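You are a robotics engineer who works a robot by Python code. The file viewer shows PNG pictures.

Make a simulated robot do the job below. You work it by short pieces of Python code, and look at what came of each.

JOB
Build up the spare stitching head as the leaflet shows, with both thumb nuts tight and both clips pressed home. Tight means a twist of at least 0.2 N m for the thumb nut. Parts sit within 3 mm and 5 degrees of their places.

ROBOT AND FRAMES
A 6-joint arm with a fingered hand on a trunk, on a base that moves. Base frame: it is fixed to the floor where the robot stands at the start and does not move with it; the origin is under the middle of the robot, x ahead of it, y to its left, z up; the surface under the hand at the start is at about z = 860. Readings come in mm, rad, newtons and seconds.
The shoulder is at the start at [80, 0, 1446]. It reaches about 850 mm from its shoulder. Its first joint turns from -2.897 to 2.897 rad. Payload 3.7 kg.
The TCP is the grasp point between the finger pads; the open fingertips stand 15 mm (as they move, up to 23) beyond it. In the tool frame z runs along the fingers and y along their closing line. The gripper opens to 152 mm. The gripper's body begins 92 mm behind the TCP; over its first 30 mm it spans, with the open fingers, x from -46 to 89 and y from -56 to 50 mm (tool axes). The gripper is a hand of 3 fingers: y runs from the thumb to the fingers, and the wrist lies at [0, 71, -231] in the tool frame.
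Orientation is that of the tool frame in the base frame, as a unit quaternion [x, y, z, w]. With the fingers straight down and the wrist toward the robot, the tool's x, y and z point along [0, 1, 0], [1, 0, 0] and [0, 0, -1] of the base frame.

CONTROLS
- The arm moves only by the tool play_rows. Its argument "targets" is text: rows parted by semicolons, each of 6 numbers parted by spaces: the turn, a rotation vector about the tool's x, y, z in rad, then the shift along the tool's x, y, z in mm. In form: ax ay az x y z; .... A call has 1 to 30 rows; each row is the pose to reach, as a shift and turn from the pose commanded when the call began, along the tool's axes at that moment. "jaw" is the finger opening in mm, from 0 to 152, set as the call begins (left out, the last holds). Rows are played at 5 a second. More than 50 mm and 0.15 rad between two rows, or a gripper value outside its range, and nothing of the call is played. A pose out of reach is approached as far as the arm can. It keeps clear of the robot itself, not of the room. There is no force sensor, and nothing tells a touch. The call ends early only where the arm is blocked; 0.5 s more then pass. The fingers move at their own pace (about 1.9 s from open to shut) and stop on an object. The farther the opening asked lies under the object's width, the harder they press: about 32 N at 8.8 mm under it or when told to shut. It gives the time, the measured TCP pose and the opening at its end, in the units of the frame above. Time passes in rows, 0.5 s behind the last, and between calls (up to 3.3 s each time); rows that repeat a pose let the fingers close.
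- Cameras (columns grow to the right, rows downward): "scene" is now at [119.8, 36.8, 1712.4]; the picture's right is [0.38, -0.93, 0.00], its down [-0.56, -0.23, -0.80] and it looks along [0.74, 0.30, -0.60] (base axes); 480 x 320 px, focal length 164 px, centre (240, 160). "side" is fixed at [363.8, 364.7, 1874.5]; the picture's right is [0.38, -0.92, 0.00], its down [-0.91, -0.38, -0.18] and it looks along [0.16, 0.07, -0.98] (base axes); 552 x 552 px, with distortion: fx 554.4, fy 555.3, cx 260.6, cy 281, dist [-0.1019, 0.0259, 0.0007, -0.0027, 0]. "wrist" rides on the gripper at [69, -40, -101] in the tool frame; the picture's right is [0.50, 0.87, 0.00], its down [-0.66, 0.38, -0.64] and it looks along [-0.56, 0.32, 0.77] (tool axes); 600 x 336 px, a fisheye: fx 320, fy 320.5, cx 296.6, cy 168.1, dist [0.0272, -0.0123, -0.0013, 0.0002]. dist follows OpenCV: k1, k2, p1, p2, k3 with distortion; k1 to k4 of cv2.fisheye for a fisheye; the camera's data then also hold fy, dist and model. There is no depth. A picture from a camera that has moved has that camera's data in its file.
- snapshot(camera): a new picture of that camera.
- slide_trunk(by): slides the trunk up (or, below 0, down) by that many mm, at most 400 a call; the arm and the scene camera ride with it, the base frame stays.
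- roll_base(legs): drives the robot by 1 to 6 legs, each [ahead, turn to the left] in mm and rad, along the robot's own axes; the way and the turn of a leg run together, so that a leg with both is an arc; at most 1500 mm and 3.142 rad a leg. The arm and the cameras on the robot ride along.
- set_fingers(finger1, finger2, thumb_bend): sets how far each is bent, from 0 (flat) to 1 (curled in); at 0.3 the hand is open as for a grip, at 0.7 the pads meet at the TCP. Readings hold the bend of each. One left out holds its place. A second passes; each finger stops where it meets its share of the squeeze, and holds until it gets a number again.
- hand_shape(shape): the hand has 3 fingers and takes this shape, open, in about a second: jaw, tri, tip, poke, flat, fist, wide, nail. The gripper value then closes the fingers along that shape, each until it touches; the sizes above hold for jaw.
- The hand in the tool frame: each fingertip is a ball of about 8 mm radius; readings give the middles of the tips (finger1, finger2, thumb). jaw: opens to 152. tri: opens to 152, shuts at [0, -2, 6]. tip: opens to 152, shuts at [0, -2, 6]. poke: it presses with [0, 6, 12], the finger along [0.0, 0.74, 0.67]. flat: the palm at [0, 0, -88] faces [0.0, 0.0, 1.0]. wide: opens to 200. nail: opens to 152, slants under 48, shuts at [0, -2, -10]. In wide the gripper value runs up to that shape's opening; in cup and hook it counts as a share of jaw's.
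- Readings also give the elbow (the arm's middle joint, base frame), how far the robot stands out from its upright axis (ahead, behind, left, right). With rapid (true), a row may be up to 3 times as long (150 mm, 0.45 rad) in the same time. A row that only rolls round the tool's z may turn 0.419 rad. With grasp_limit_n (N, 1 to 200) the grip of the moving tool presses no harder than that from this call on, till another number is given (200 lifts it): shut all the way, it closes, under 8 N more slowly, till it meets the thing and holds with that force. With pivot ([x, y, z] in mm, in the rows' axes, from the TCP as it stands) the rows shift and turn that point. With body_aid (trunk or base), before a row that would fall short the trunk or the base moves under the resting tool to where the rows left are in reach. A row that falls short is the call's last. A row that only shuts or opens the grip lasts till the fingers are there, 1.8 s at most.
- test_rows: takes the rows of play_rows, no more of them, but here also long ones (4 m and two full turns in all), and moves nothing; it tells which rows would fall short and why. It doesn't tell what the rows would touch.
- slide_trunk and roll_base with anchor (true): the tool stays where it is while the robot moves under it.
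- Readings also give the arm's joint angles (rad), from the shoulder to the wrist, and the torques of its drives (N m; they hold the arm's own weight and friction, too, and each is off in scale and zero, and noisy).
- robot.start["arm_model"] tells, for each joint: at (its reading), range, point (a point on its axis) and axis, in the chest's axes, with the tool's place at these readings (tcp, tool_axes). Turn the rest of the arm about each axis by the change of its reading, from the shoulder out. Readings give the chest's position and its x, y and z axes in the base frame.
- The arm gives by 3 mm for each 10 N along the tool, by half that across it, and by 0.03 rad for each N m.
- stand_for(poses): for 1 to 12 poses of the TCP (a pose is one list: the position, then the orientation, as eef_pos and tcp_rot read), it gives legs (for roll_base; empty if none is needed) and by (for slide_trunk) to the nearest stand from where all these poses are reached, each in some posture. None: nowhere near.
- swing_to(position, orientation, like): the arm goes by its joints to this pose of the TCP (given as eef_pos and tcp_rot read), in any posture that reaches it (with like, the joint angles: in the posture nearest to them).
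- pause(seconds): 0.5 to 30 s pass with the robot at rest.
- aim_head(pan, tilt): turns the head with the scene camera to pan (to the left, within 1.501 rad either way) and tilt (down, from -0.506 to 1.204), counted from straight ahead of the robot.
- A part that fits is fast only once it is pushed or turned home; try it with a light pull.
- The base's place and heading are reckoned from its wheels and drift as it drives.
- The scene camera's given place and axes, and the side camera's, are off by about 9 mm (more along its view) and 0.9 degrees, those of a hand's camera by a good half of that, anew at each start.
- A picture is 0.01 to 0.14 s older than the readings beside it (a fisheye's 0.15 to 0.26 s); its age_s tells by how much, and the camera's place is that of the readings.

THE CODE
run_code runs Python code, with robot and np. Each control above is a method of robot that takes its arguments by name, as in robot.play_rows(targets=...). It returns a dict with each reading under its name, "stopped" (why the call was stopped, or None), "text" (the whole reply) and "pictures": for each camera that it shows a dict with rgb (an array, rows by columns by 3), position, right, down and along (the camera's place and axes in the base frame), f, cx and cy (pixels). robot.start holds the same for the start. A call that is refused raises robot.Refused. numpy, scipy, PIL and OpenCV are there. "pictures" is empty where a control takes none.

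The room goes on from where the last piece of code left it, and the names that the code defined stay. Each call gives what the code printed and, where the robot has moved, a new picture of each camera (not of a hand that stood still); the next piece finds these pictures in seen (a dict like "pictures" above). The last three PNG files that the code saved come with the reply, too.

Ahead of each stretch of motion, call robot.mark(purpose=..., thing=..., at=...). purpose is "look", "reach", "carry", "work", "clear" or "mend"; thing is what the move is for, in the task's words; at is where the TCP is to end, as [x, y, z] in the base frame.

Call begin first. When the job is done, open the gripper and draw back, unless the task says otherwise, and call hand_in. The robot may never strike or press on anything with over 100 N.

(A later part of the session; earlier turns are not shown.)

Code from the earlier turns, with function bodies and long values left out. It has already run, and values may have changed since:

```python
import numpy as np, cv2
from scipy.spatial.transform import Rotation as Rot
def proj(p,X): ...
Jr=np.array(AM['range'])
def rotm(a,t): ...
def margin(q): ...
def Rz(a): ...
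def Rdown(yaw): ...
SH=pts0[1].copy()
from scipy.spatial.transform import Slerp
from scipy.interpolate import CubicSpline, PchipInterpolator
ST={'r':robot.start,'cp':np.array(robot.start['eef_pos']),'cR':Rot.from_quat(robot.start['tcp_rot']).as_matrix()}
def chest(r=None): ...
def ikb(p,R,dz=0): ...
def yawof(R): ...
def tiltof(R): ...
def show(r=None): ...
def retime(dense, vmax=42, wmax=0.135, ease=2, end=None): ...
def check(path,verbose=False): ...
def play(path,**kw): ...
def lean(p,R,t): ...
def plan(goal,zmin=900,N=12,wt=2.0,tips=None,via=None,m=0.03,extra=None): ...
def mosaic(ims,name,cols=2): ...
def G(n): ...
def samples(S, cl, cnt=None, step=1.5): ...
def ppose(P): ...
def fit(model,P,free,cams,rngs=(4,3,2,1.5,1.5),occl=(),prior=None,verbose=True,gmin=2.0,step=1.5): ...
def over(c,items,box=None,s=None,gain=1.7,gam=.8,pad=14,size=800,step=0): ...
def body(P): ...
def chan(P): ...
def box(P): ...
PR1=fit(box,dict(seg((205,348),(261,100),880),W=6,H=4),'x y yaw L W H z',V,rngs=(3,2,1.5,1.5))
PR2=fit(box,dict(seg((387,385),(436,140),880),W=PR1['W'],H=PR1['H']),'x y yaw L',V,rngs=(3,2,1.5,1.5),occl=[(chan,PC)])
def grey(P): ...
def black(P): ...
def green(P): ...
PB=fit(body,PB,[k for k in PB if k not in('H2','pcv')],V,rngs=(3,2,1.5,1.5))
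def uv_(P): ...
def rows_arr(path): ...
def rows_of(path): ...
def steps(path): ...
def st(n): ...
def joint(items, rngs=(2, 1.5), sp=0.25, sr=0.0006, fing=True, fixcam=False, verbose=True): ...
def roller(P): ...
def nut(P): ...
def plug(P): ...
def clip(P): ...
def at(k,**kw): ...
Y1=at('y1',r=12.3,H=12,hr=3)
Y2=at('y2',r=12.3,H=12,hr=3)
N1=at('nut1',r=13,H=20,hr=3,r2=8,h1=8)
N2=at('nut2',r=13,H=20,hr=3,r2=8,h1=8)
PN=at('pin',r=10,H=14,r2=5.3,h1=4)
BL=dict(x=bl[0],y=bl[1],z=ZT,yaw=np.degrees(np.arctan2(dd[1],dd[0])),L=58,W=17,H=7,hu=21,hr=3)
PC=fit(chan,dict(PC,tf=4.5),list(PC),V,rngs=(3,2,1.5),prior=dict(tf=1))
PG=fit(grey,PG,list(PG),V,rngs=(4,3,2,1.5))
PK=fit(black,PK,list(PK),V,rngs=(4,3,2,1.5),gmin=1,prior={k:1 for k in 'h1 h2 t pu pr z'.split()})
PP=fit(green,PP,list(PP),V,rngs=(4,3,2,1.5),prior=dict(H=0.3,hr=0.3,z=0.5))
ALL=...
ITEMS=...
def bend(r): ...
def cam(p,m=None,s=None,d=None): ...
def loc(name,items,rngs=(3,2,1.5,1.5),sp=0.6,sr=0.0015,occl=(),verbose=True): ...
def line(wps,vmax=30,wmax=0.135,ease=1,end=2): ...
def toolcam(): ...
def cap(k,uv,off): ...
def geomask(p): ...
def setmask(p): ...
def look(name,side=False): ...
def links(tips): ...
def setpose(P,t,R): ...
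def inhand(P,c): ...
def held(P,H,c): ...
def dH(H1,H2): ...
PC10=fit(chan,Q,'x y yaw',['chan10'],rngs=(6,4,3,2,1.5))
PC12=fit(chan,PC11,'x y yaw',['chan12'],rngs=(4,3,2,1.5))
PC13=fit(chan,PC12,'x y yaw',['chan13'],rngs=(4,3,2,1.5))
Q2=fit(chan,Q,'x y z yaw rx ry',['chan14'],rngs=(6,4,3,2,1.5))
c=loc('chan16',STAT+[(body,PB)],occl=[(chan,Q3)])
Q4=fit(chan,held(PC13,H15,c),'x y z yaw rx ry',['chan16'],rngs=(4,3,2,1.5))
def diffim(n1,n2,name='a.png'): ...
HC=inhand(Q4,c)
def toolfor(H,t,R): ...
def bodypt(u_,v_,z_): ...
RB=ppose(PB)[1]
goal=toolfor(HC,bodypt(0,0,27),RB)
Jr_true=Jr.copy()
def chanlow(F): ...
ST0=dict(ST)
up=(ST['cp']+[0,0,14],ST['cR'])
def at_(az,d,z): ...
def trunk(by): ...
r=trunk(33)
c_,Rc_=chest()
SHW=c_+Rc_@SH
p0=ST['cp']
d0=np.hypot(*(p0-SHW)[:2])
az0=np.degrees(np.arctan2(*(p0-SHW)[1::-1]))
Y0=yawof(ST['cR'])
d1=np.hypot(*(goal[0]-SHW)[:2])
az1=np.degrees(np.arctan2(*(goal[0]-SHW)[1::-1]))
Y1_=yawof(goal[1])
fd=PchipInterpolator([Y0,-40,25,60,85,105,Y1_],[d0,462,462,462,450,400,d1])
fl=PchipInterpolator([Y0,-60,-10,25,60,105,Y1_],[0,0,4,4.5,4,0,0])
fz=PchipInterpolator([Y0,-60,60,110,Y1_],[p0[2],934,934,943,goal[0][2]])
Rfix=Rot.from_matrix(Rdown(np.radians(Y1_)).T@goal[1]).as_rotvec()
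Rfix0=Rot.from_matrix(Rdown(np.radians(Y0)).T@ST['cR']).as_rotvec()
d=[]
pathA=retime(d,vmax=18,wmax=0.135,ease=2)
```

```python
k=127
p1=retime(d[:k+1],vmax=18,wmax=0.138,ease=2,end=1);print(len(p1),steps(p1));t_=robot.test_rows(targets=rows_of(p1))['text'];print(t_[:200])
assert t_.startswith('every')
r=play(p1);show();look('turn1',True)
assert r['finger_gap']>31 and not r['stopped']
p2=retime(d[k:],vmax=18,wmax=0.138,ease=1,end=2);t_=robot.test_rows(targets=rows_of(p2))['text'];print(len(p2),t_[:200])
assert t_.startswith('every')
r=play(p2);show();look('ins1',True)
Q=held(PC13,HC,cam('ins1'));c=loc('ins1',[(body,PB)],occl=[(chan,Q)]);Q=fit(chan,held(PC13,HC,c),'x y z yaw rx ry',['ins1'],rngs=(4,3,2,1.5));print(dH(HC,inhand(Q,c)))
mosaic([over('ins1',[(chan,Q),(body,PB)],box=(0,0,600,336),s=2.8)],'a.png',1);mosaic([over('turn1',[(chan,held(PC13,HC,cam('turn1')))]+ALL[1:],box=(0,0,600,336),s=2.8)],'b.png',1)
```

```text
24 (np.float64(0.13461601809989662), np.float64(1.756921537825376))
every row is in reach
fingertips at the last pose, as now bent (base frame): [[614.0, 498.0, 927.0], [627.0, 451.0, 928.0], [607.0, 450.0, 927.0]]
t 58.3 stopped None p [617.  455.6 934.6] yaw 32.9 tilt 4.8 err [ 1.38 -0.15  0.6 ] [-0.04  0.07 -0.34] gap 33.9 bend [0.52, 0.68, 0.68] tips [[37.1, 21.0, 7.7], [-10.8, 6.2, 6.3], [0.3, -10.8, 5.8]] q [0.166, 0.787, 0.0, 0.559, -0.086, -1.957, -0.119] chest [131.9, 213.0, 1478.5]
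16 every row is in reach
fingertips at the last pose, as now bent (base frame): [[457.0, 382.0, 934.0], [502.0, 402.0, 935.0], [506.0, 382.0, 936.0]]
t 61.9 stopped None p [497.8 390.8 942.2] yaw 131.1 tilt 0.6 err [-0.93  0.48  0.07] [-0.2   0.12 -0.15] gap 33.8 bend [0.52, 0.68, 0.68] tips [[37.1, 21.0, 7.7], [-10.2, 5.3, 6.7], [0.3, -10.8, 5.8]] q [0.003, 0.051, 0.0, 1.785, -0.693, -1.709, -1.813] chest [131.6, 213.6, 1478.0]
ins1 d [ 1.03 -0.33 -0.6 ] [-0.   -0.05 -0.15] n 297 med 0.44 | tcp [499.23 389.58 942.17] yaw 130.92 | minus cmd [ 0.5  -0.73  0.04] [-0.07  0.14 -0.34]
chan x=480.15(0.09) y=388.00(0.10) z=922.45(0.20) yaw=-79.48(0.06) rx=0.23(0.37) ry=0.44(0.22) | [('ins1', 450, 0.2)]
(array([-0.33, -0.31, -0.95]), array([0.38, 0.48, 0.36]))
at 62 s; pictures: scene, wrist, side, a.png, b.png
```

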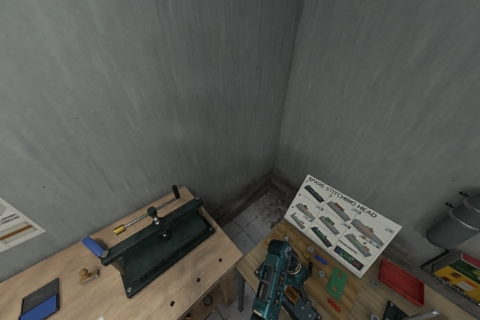

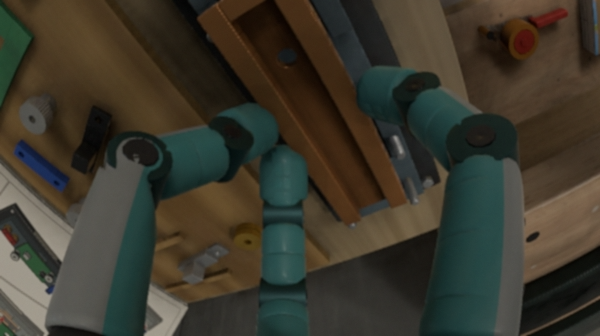

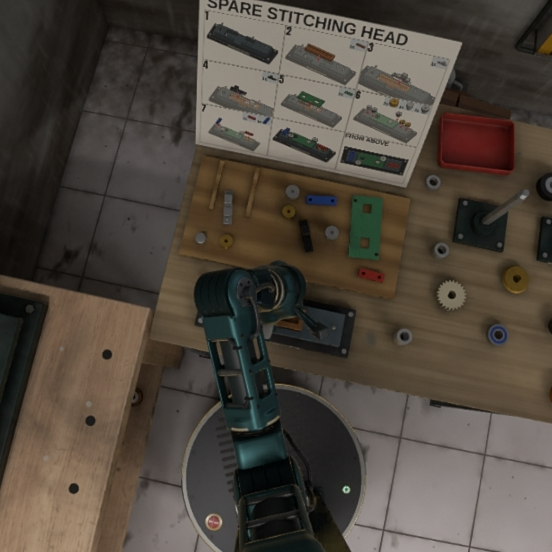

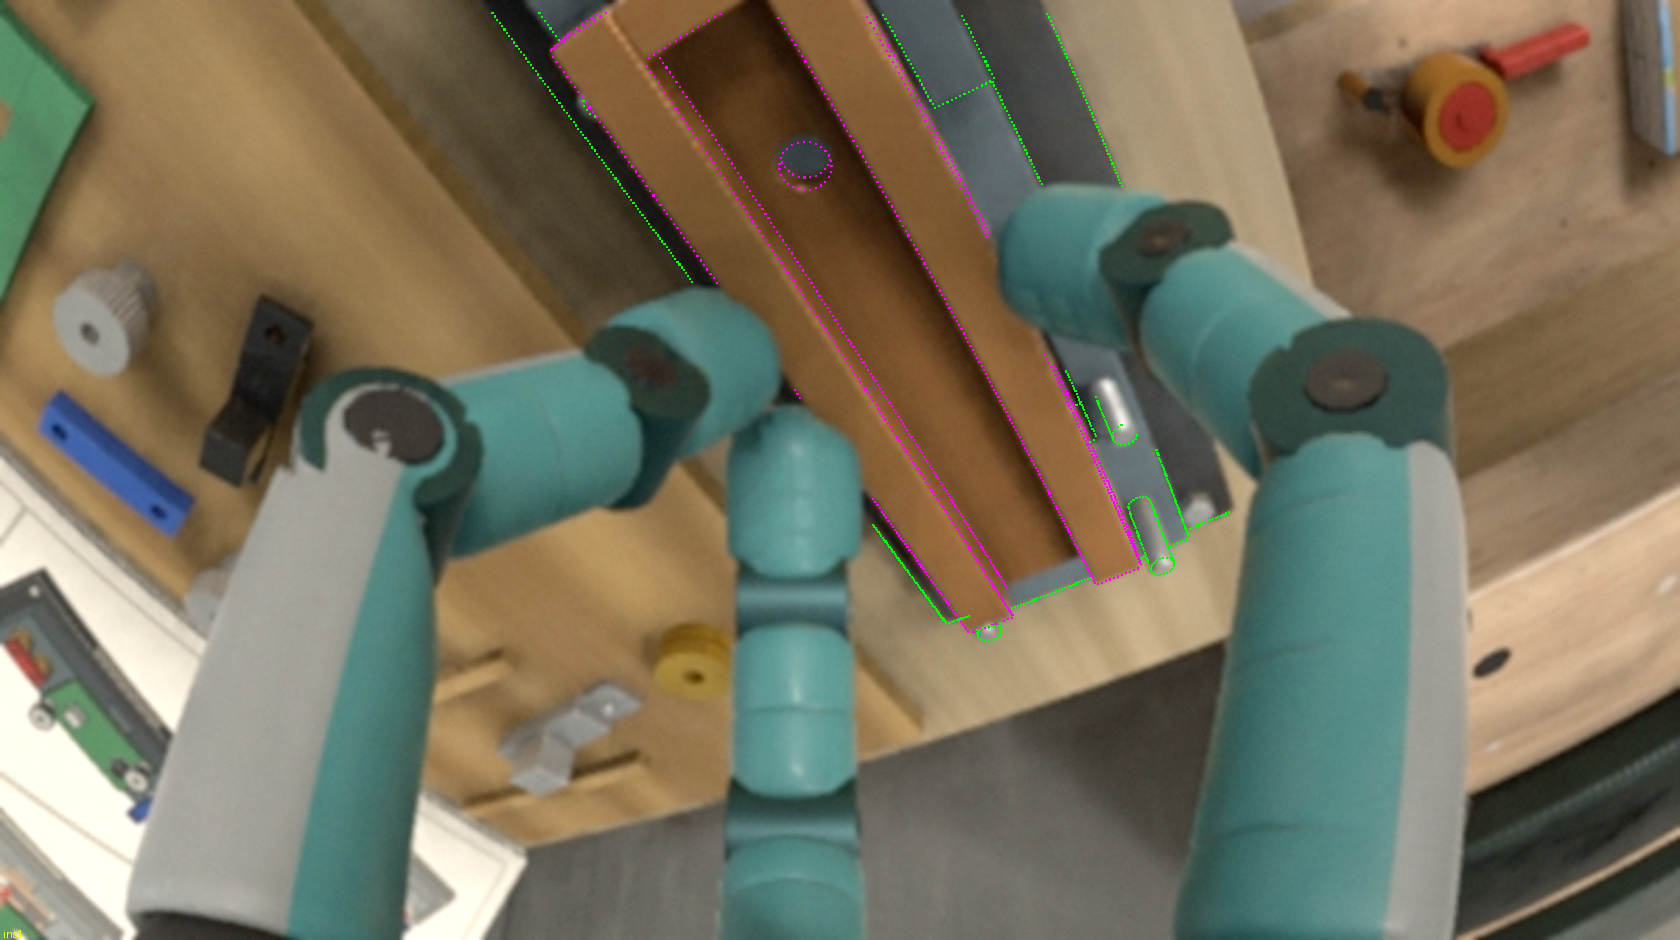

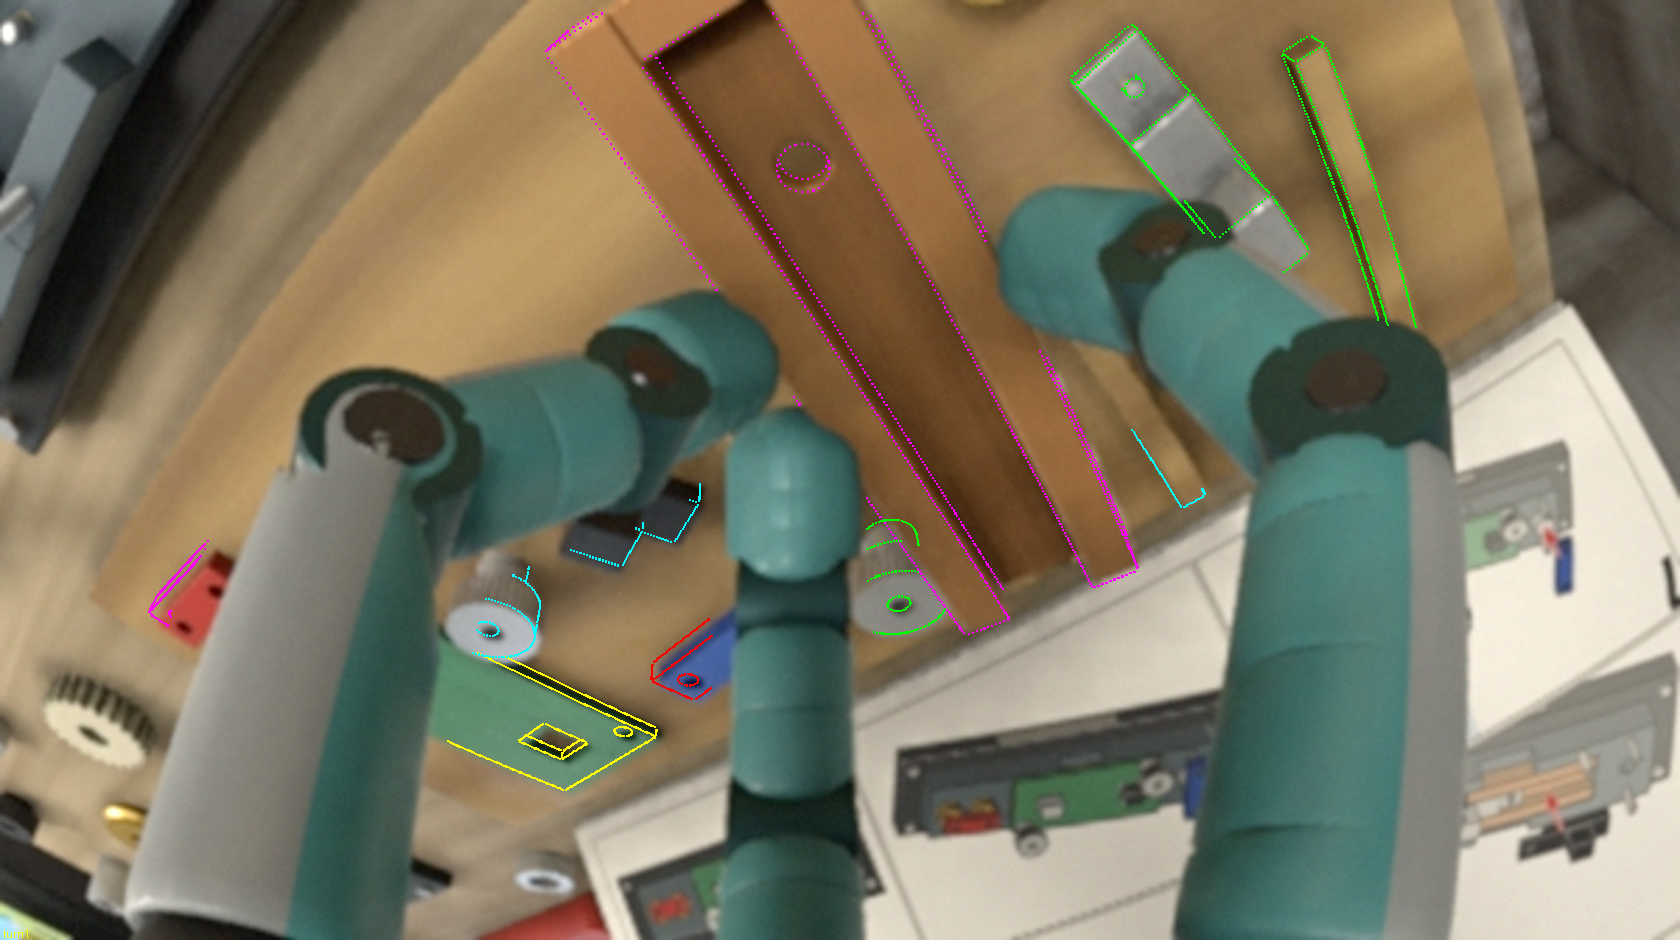

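```python
def silh(c,model,P,grow=2):
    t,R=ppose(P);m=np.zeros(c['rgb'].shape[:2],np.uint8)
    for s in model(P):
        if s[-1]: continue
        X=samples([s],R.T@(c['position']-t),None,2)[0]@R.T+t;cv2.fillConvexPoly(m,cv2.convexHull(proj(c,X).round().astype(np.int32)),1)
    return cv2.dilate(m,np.ones((2*grow+1,2*grow+1),np.uint8))>0
def paint(name,model,P,grow=2):
    p=G(name);p.setdefault('fm0',p['fm'].copy());p['fm']=p['fm0']|silh(cam(name),model,P,grow)
def camh(name):
    c=cam(name);c['fm']=c.get('fm0',c['fm']);return c
paint('ins1',chan,Q);paint('turn1',chan,held(PC13,HC,cam('turn1')),3);paint('chan14',chan,Q2);paint('chan10',chan,PC10);paint('chan12',chan,PC12)
TRAY=[(roller,Y1),(nut,N1),(nut,N2),(plug,PN),(grey,PG),(black,PK),(green,PP),(clip,BL),(box,PR1),(roller,Y2)]
loc('turn1',TRAY+[(body,PB)]);loc('ins1',TRAY+[(body,PB)])
V0=['over1','tray1','side0','chan1','chan2'];V1=V0+['turn1','ins1','chan14','chan10','chan12']
ITEMS=[(m,P,f,(V0 if P in(PC,) or m is chan else V1),o) for m,P,f,v_,o in ITEMS if P is not PR2]
joint(ITEMS,rngs=(2,1.5,1.5),sp=0.7,sr=0.002)
```

```text
turn1 d [-1.29 -0.06 -0.23] [ 0.12  0.08 -0.27] n 1189 med 0.31 | tcp [615.07 453.87 932.72] yaw 32.58 | minus cmd [116.34  63.55  -9.4 ] [  4.51  -1.   -98.65]
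ins1 d [ 0.72 -0.61  0.11] [-0.02 -0.28 -0.18] n 1386 med 0.24 | tcp [498.93 389.3  942.88] yaw 130.89 | minus cmd [ 0.2  -1.02  0.76] [-0.08 -0.1  -0.38]
mount [ 0.34  6.06 -1.05] [-0.24  0.43  0.08] +- [0.38 0.32 0.51] [0.05 0.04 0.12] fing [ 2.74 -0.03 10.57] side [-0.84 -4.16  4.93] [-0.33 -0.29  0.05]
   chan1 [-0.55 -0.79  0.04] [-0.15  0.09  0.45]
   chan10 [0.58 1.53 0.27] [ 0.18  0.   -0.07]
   chan12 [-1.    0.34 -0.13] [-0.08  0.06 -0.11]
   chan14 [-0.26 -0.44 -0.78] [ 0.12 -0.05  0.01]
   chan2 [ 1.19 -0.84  1.  ] [ 0.01  0.   -0.06]
   ins1 [ 0.76 -0.53 -0.  ] [-0.   -0.23 -0.1 ]
   over1 [-0.62  0.05  0.24] [0.01 0.06 0.14]
   tray1 [ 0.35  0.57 -0.51] [-0.02  0.16  0.06]
   turn1 [-0.54  0.17 -0.15] [ 0.14  0.06 -0.31]
body x=480.25 y=387.91 z=896.38 yaw=-79.48 W=58.21 pw=35.96 pl=125.44 D=13.38 H=22.16 u0=-104.68 u1=134.79 c0=-18.64 c1=18.98 e=22.40 e2=15.63 hu=-87.06 hr=5.95 pv=20.98 pr=2.74 ph=19.82 s1u=-50.62 s2u=50.70 sv=23.88 sr=2.52 sh=16.11 r1u=87.50 r2u=117.64 rr=2.68 rh=18.73 pcu=30.18 [('over1', 1314, 0.19), ('tray1', 328, 0.19), ('side0', 1969, 0.12), ('chan1', 687, 0.19), ('chan2', 495, 0.2), ('turn1', 392, 0.55), ('ins1', 236, 0.31), ('chan14', 675, 0.24), ('chan10', 613, 0.21), ('chan12', 551, 0.19)]
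chan x=657.18 y=473.76 z=868.68 yaw=10.00 L=124.17 W=35.07 H=12.22 gw=16.78 tf=4.92 te=7.67 hu=29.78 hr=3.53 [('over1', 558, 0.22), ('tray1', 564, 0.18), ('side0', 609, 0.14), ('chan1', 424, 0.19), ('chan2', 337, 0.16)]
grey x=642.55 y=536.65 z=868.85 yaw=20.26 L=64.33 W=16.12 h1=3.54 h2=7.11 h3=22.96 t=15.09 a=1.63 b=19.05 lw=13.84 pu=6.37 [('over1', 279, 0.2), ('tray1', 282, 0.27), ('side0', 300, 0.07), ('chan1', 145, 0.27), ('chan2', 122, 0.29), ('turn1', 145, 0.23), ('ins1', 278, 0.27), ('chan14', 179, 0.33), ('chan10', 263, 0.31), ('chan12', 147, 0.3)]
black x=646.89 y=379.18 z=869.15 yaw=33.06 L=62.38 W=15.46 h3=22.36 a=1.15 b=16.85 lw=13.51 pu=6.69 pr=3.06 [('over1', 267, 0.08), ('tray1', 255, 0.1), ('side0', 286, 0.12), ('chan1', 258, 0.16), ('chan2', 144, 0.27), ('turn1', 73, 0.23), ('ins1', 194, 0.16), ('chan14', 118, 0.26), ('chan10', 10, 0.16), ('chan12', 133, 0.3)]
green x=707.83 y=281.46 z=869.66 yaw=16.59 L=122.09 W=58.02 a0=28.29 a1=46.59 b0=-38.88 b1=-20.51 ww=17.06 hu=50.80 hu2=50.30 hv=23.42 [('over1', 237, 0.15), ('tray1', 255, 0.12), ('side0', 556, 0.24), ('chan1', 36, 0.47), ('turn1', 256, 0.18), ('ins1', 139, 0.14)]
roller x=676.95 y=426.97 z=868.63 r=11.95 H=12.22 hr=3.06 [('over1', 106, 0.21), ('tray1', 106, 0.15), ('side0', 110, 0.07), ('chan1', 65, 0.13)]
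roller x=579.03 y=512.82 z=868.59 r=11.93 H=11.91 hr=2.97 [('over1', 103, 0.13), ('tray1', 101, 0.14), ('side0', 109, 0.05), ('chan1', 63, 0.23), ('chan2', 25, 0.17), ('ins1', 67, 0.15), ('chan14', 41, 0.12), ('chan10', 40, 0.17), ('chan12', 55, 0.14)]
nut x=713.09 y=434.23 r=12.74 H=22.20 hr=2.89 r2=7.63 h1=12.41 [('over1', 9, 0.13), ('tray1', 124, 0.18), ('side0', 107, 0.06), ('turn1', 42, 0.17)]
nut x=667.27 y=337.37 r=12.76 H=22.64 hr=2.96 h1=12.95 [('over1', 6, 0.49), ('tray1', 114, 0.12), ('side0', 107, 0.09), ('chan1', 43, 0.07), ('turn1', 70, 0.22), ('ins1', 125, 0.15)]
plug x=565.68 y=559.29 r=9.66 H=13.77 h1=3.28 [('over1', 76, 0.26), ('tray1', 3, 0.29), ('side0', 71, 0.11), ('chan1', 70, 0.25), ('chan2', 72, 0.19), ('chan14', 69, 0.26), ('chan10', 31, 0.16), ('chan12', 73, 0.28)]
clip x=723.68 y=378.47 z=869.06 yaw=-70.39 L=58.03 W=16.29 H=7.08 hu=21.10 hr=2.98 [('tray1', 177, 0.12), ('side0', 200, 0.04), ('turn1', 68, 0.13), ('ins1', 174, 0.13)]
clip x=624.69 y=239.56 yaw=-82.74 L=48.27 W=15.31 hu=14.94 [('over1', 20, 0.22), ('side0', 182, 0.05), ('chan1', 10, 0.06), ('turn1', 29, 0.1)]
box x=674.89 y=574.42 z=868.84 yaw=10.43 L=99.72 W=7.59 H=6.09 [('over1', 190, 0.17), ('tray1', 207, 0.19), ('side0', 225, 0.3), ('chan1', 100, 0.13), ('chan2', 147, 0.13), ('turn1', 181, 0.13), ('ins1', 187, 0.14), ('chan14', 166, 0.08), ('chan10', 128, 0.16), ('chan12', 136, 0.1)]
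at 62 s; pictures: none, as the robot has not moved
```

```python
shp={k:PC[k] for k in 'L W H gw tf te hu hr'.split()}
S12=fit(chan,{**PC12,**shp,'z':PC['z']},'x y yaw L W gw te hu hr tf',[camh('chan12')],rngs=(2,1.5,1.5))
S9=fit(chan,{**PC10,**shp,'z':PC['z']},'x y yaw W gw tf',[camh('chan10')],rngs=(2,1.5,1.5))
def rel(Q):
    t,R=ppose(Q);tb,Rb=ppose(PB);return Rb.T@(t-tb),np.degrees(Rot.from_matrix(Rb.T@R).as_rotvec())
CH_={**PC13,**shp}
for nm,sh in [('old',shp),('c12',{k:S12[k] for k in shp})]:
    for v_ in ('turn1','ins1'):
        c=camh(v_);Q=fit(chan,held({**PC13,**sh},HC,c),'x y z yaw rx ry',[c],rngs=(3,2,1.5));print(nm,v_,dH(HC,inhand(Q,c)),rel(Q))
```

```text
chan x=617.93(0.09) y=461.96(0.03) yaw=8.80(0.04) L=124.05(0.18) W=35.07(0.12) gw=16.87(0.05) te=7.87(0.13) hu=30.10(0.17) hr=3.82(0.12) tf=4.68(0.20) | [('chan12', 478, 0.18)]
chan x=628.14(0.11) y=465.30(0.04) yaw=8.70(0.06) W=35.16(0.12) gw=16.85(0.06) tf=4.86(0.22) | [('chan10', 279, 0.17)]
chan x=617.89(0.11) y=473.53(0.08) z=913.94(0.22) yaw=-178.33(0.06) rx=-1.06(0.29) ry=3.51(0.20) | [('turn1', 453, 0.2)]
old turn1 (array([ 0.05, -0.04, -0.8 ]), array([ 0.77, -0.15, -0.07])) (array([-59.05, 150.96,  17.56]), array([  2.25,   3.51, -98.81]))
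chan x=480.02(0.09) y=387.54(0.10) z=922.90(0.21) yaw=-79.60(0.06) rx=0.64(0.37) ry=0.32(0.21) | [('ins1', 450, 0.2)]
old ins1 (array([-0.08, -0.29, -1.04]), array([0.6 , 0.39, 0.19])) (array([ 0.32, -0.3 , 26.52]), array([ 0.64,  0.32, -0.12]))
chan x=617.75(0.11) y=473.50(0.08) z=913.80(0.22) yaw=-178.23(0.06) rx=-1.18(0.30) ry=3.83(0.20) | [('turn1', 454, 0.19)]
c12 turn1 (array([ 0.2 , -0.02, -0.93]), array([0.64, 0.17, 0.03])) (array([-59.05, 150.82,  17.42]), array([  2.43,   3.85, -98.7 ]))
chan x=480.06(0.09) y=387.45(0.10) z=922.77(0.21) yaw=-79.54(0.06) rx=0.57(0.37) ry=0.59(0.20) | [('ins1', 453, 0.22)]
c12 ins1 (array([ 0.01, -0.27, -1.17]), array([0.53, 0.67, 0.25])) (array([ 0.42, -0.27, 26.39]), array([ 0.57,  0.59, -0.06]))
at 62 s; pictures: none, as the robot has not moved
```

```python
CH_={**PC13,**{k:(S12[k]+shp[k])/2 for k in shp}}
def goalcmd(Qnow,t,R,gain=1.0):
    # move the commanded pose as the part has to move
    t0,R0=ppose(Qnow);dR=Rot.from_rotvec(Rot.from_matrix(R@R0.T).as_rotvec()*gain).as_matrix()
    return t+dR@(ST['cp']-t0),dR@ST['cR']
def measure(name,model,P,H,static,free='x y z yaw rx ry',side=False,rngs=(3,2,1.5),prior=None):
    look(name,side);Q=held(P,H,cam(name));paint(name,model,Q,3);loc(name,static)
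    c=camh(name);Q=fit(model,held(P,H,c),free,[c],rngs=rngs,occl=[s for s in static if s[0] in(body,chan)],prior=prior);print('slip',dH(H,inhand(Q,c)),'REL',rel(Q));return Q,inhand(Q,c)
c=camh('ins1');Q=fit(chan,held(CH_,HC,c),'x y z yaw rx ry',[c],rngs=(3,2,1.5));HC=inhand(Q,c)
RB=ppose(PB)[1];g=goalcmd(Q,bodypt(0,0,4.5),RB)
r=play(line([g],vmax=7,end=2));show()
Q,HC2=measure('ins2',chan,CH_,HC,TRAY+[(body,PB)],side=True)
mosaic([over(camh('ins2'),[(chan,Q),(body,PB)],box=(160,0,480,260),s=5)],'a.png',1)
s=cam('ins2_s');mosaic([over(s,[(chan,Q),(body,PB)],box=(255,290,345,350),s=12)],'b.png',1)
```

```text
chan x=480.05(0.09) y=387.49(0.10) z=922.81(0.20) yaw=-79.56(0.06) rx=0.62(0.35) ry=0.47(0.20) | [('ins1', 452, 0.21)]
t 63.1 stopped None p [499.6 391.8 919.7] yaw 131.1 tilt 0.4 err [ 0.49  0.84 -0.29] [ 0.04 -0.16 -0.23] gap 33.8 bend [0.52, 0.68, 0.68] tips [[37.1, 21.0, 7.7], [-10.2, 5.3, 6.7], [0.3, -10.8, 5.8]] q [0.002, 0.056, 0.0, 1.693, -0.691, -1.649, -1.759] chest [131.7, 213.6, 1478.0]
ins2 d [-1.11 -0.58  2.21] [-0.06  0.06  0.07] n 1511 med 0.22 | tcp [499.3  390.64 920.42] yaw 131.07 | minus cmd [ 0.19 -0.32  0.43] [-0.06 -0.07 -0.27]
chan x=480.19(0.08) y=388.56(0.10) z=900.73(0.21) yaw=-79.38(0.07) rx=0.18(0.35) ry=0.15(0.23) | [('ins2', 449, 0.22)]
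slip (array([-0.05, -0.01,  0.07]), array([0.17, 0.13, 0.09])) REL (array([-0.65,  0.06,  4.35]), array([0.18, 0.15, 0.1 ]))
at 63 s; pictures: scene, wrist, side, a.png, b.png
```

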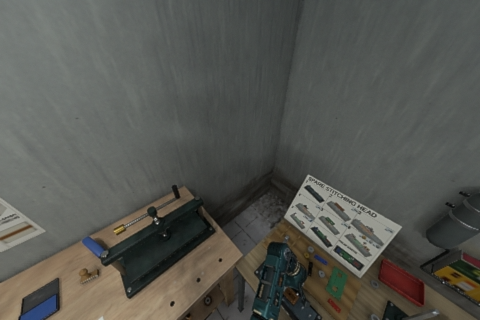

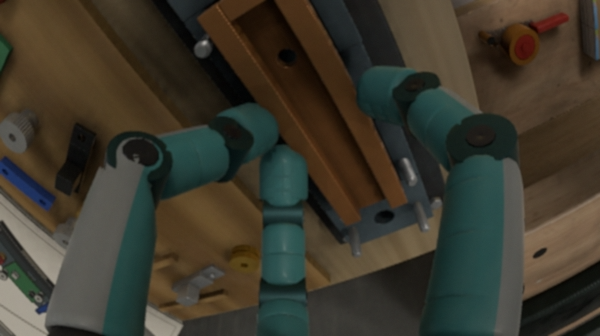

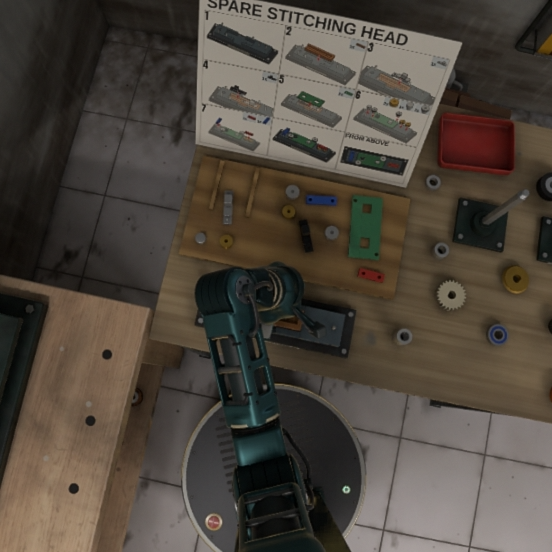

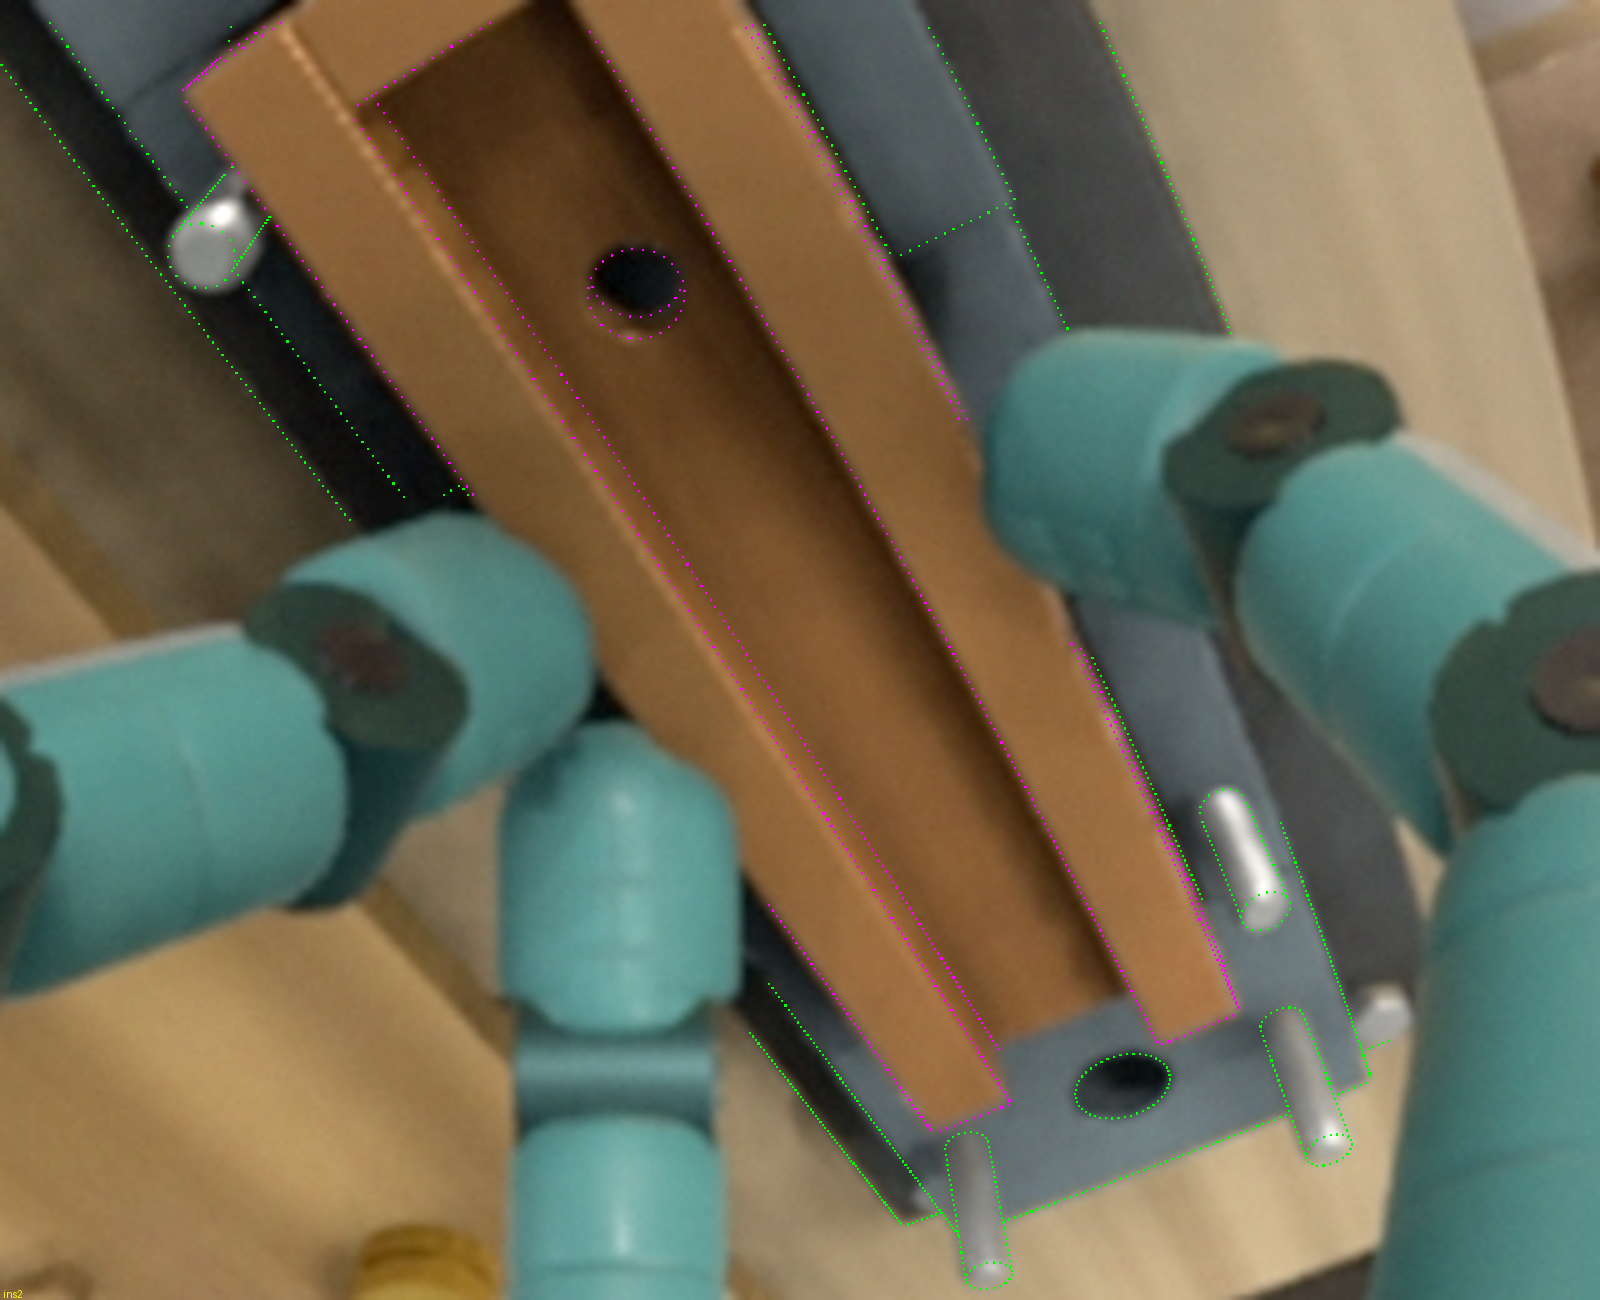

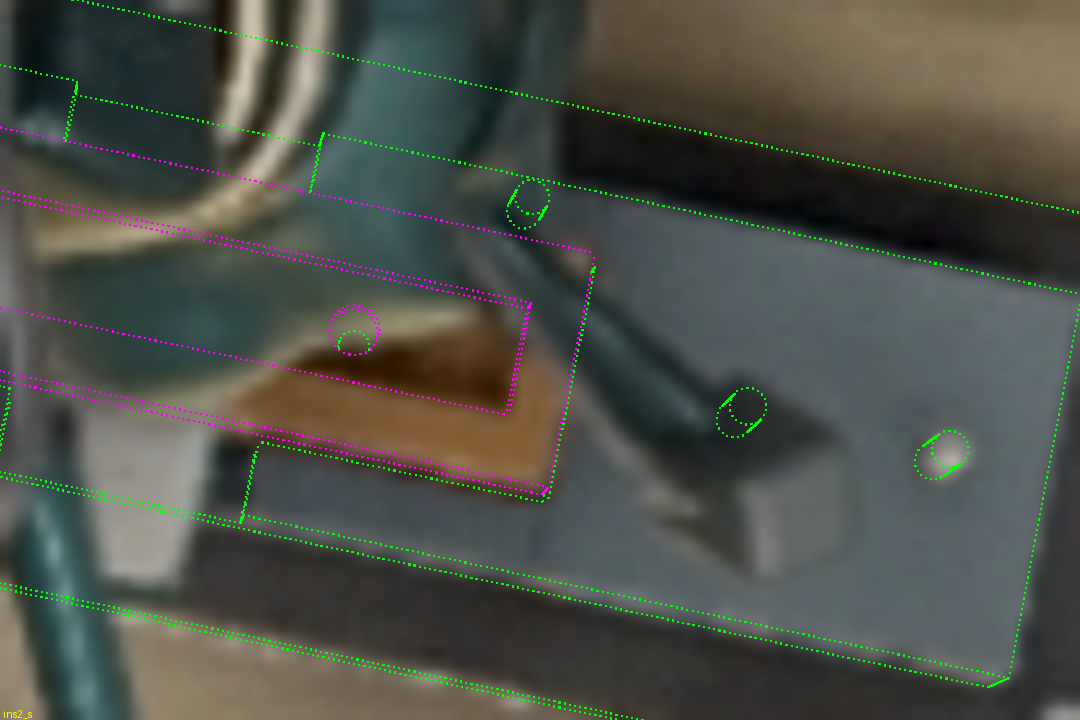

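```python
ub,vb=uv_(PB);p0=ST['cp']+0.4*ub-0.05*vb;Rg=Rz(np.radians(-0.08))@ST['cR']
r=play([(p0+[0,0,-1.5],Rg),(p0+[0,0,-3.5],Rg),(p0+[0,0,-5.5],Rg),(p0+[0,0,-7.5],Rg)]);show();print(r['joint torques'])
Q,HC3=measure('ins3',chan,CH_,HC2,TRAY+[(body,PB)],side=True,rngs=(5,3,2,1.5))
mosaic([over(camh('ins3'),[(chan,Q),(body,PB)],box=(160,0,480,260),s=5)],'a.png',1)
```

```text
t 64.1 stopped None p [499.1 391.  913.1] yaw 131.1 tilt 0.4 err [-0.03  0.44  0.61] [ 0.04 -0.16 -0.15] gap 33.7 bend [0.52, 0.68, 0.68] tips [[37.1, 21.0, 7.7], [-9.9, 6.2, 6.9], [0.3, -10.8, 5.8]] q [0.002, 0.054, 0.0, 1.672, -0.689, -1.634, -1.747] chest [131.7, 213.5, 1478.0]
[-1.01, 8.01, -0.96, 4.89, -0.22, 0.0, -0.02]
ins3 d [-1.17 -0.62  1.18] [-0.03 -0.06  0.07] n 1487 med 0.22 | tcp [499.02 390.73 915.38] yaw 131.08 | minus cmd [-0.11  0.17  2.89] [-0.07 -0.07 -0.18]
chan x=479.66(0.08) y=389.46(0.11) z=895.24(0.22) yaw=-78.89(0.07) rx=-1.00(0.33) ry=4.21(0.27) | [('ins3', 423, 0.2)]
slip (array([-0.85, -0.1 , -0.45]), array([-1.2 ,  4.08,  0.47])) REL (array([-1.63, -0.3 , -1.14]), array([-1.02,  4.21,  0.59]))
at 64 s; pictures: scene, wrist, side, a.png
```

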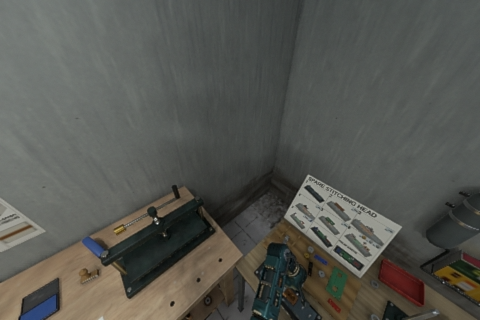

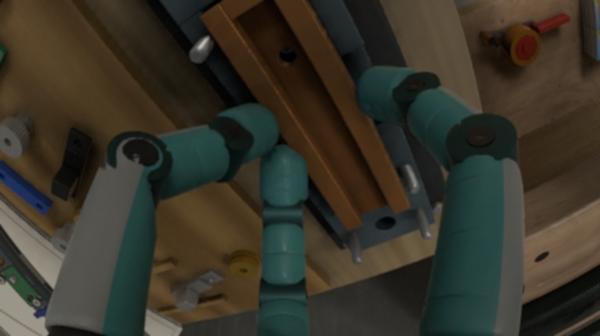

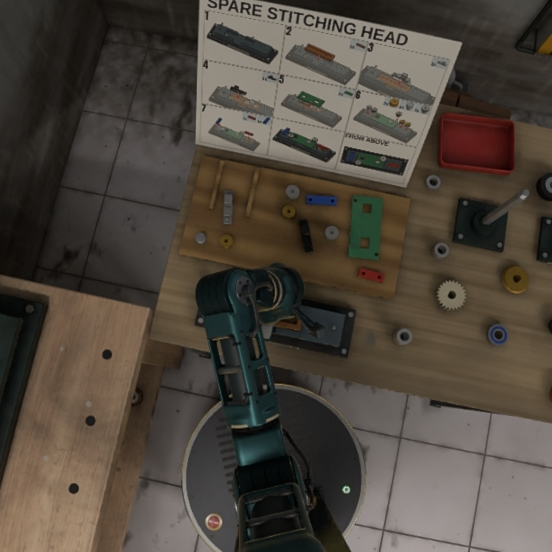

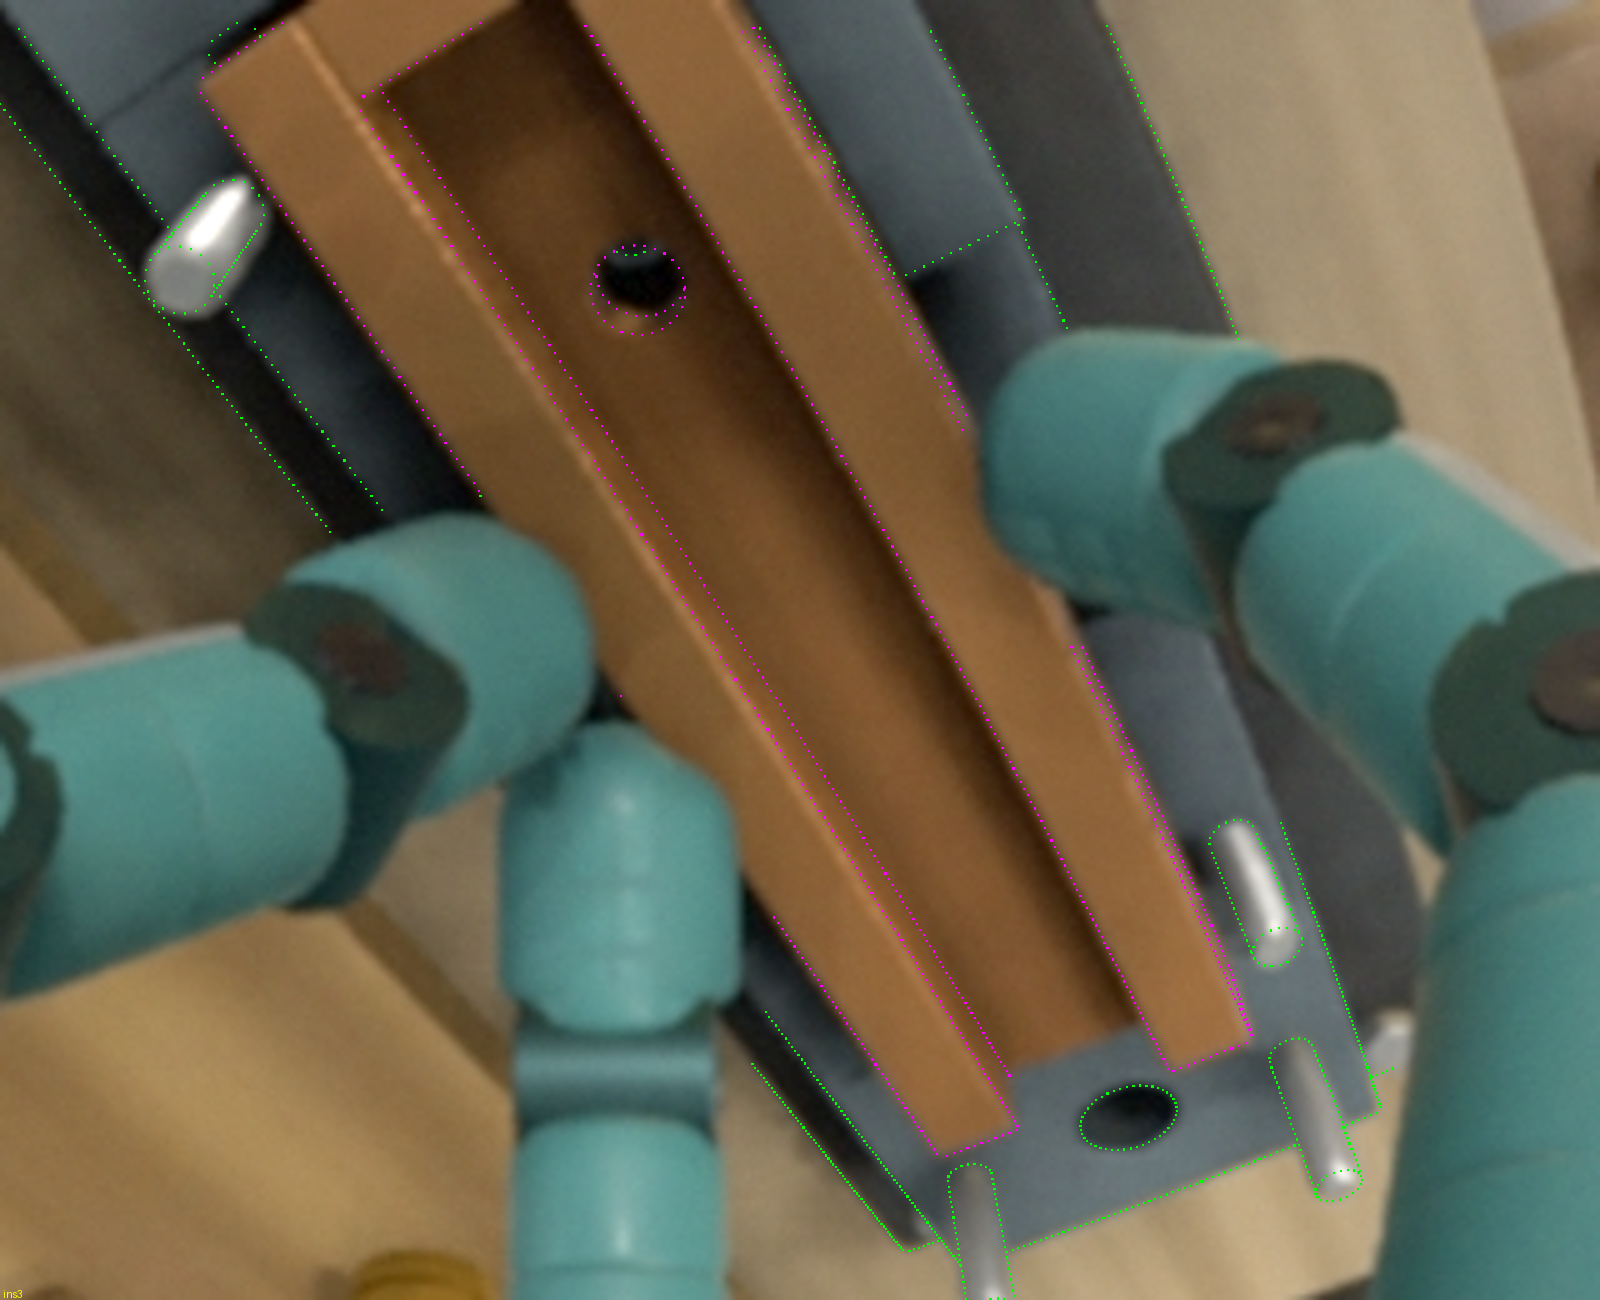

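```python
t0,R0=ppose(Q);dR=rotm(vb,np.radians(-1.5))@Rz(np.radians(-0.5))@rotm(ub,np.radians(0.6))
pn=t0+1.3*ub+0.5*vb+[0,0,1.6]+dR@(ST['cp']-t0);Rn=dR@ST['cR']
r=play([((ST['cp']+pn)/2+[0,0,1.0],Slerp([0,1],Rot.from_matrix([ST['cR'],Rn]))(0.4).as_matrix()),(pn,Rn)]);show();print(r['joint torques'])
Q,HC4=measure('ins4',chan,CH_,HC3,TRAY+[(body,PB)],side=True,rngs=(5,3,2,1.5))
mosaic([over(camh('ins4'),[(chan,Q),(body,PB)],box=(160,0,480,260),s=5)],'a.png',1)
```

```text
t 64.9 stopped None p [499.8 389.3 914.7] yaw 130.6 tilt 1.3 err [ 0.19 -0.32  0.35] [-0.09  0.14 -0.16] gap 22.9 bend [0.58, 0.69, 0.7] tips [[28.0, 16.3, 6.1], [-8.5, 5.3, 5.8], [-0.8, -9.6, 6.8]] q [-0.012, 0.059, 0.0, 1.66, -0.719, -1.644, -1.731] chest [131.5, 213.5, 1478.0]
[-0.57, 7.63, -1.58, 5.14, -0.39, 0.11, -0.13]
ins4 d [0.24 1.32 0.29] [0.04 0.03 0.12] n 1429 med 0.20 | tcp [499.66 389.2  914.76] yaw 130.58 | minus cmd [ 0.05 -0.42  0.41] [-0.1   0.26 -0.19]
chan x=482.90(0.19) y=387.96(0.13) z=883.76(0.27) yaw=-79.48(0.09) rx=11.57(0.98) ry=-0.44(0.35) | [('ins4', 370, 0.21)]
slip (array([  0.62,   2.58, -10.66]), array([12.31, -3.17,  0.19])) REL (array([  0.43,   2.61, -12.62]), array([11.57, -0.44,  0.01]))
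at 65 s; pictures: scene, wrist, side, a.png
```

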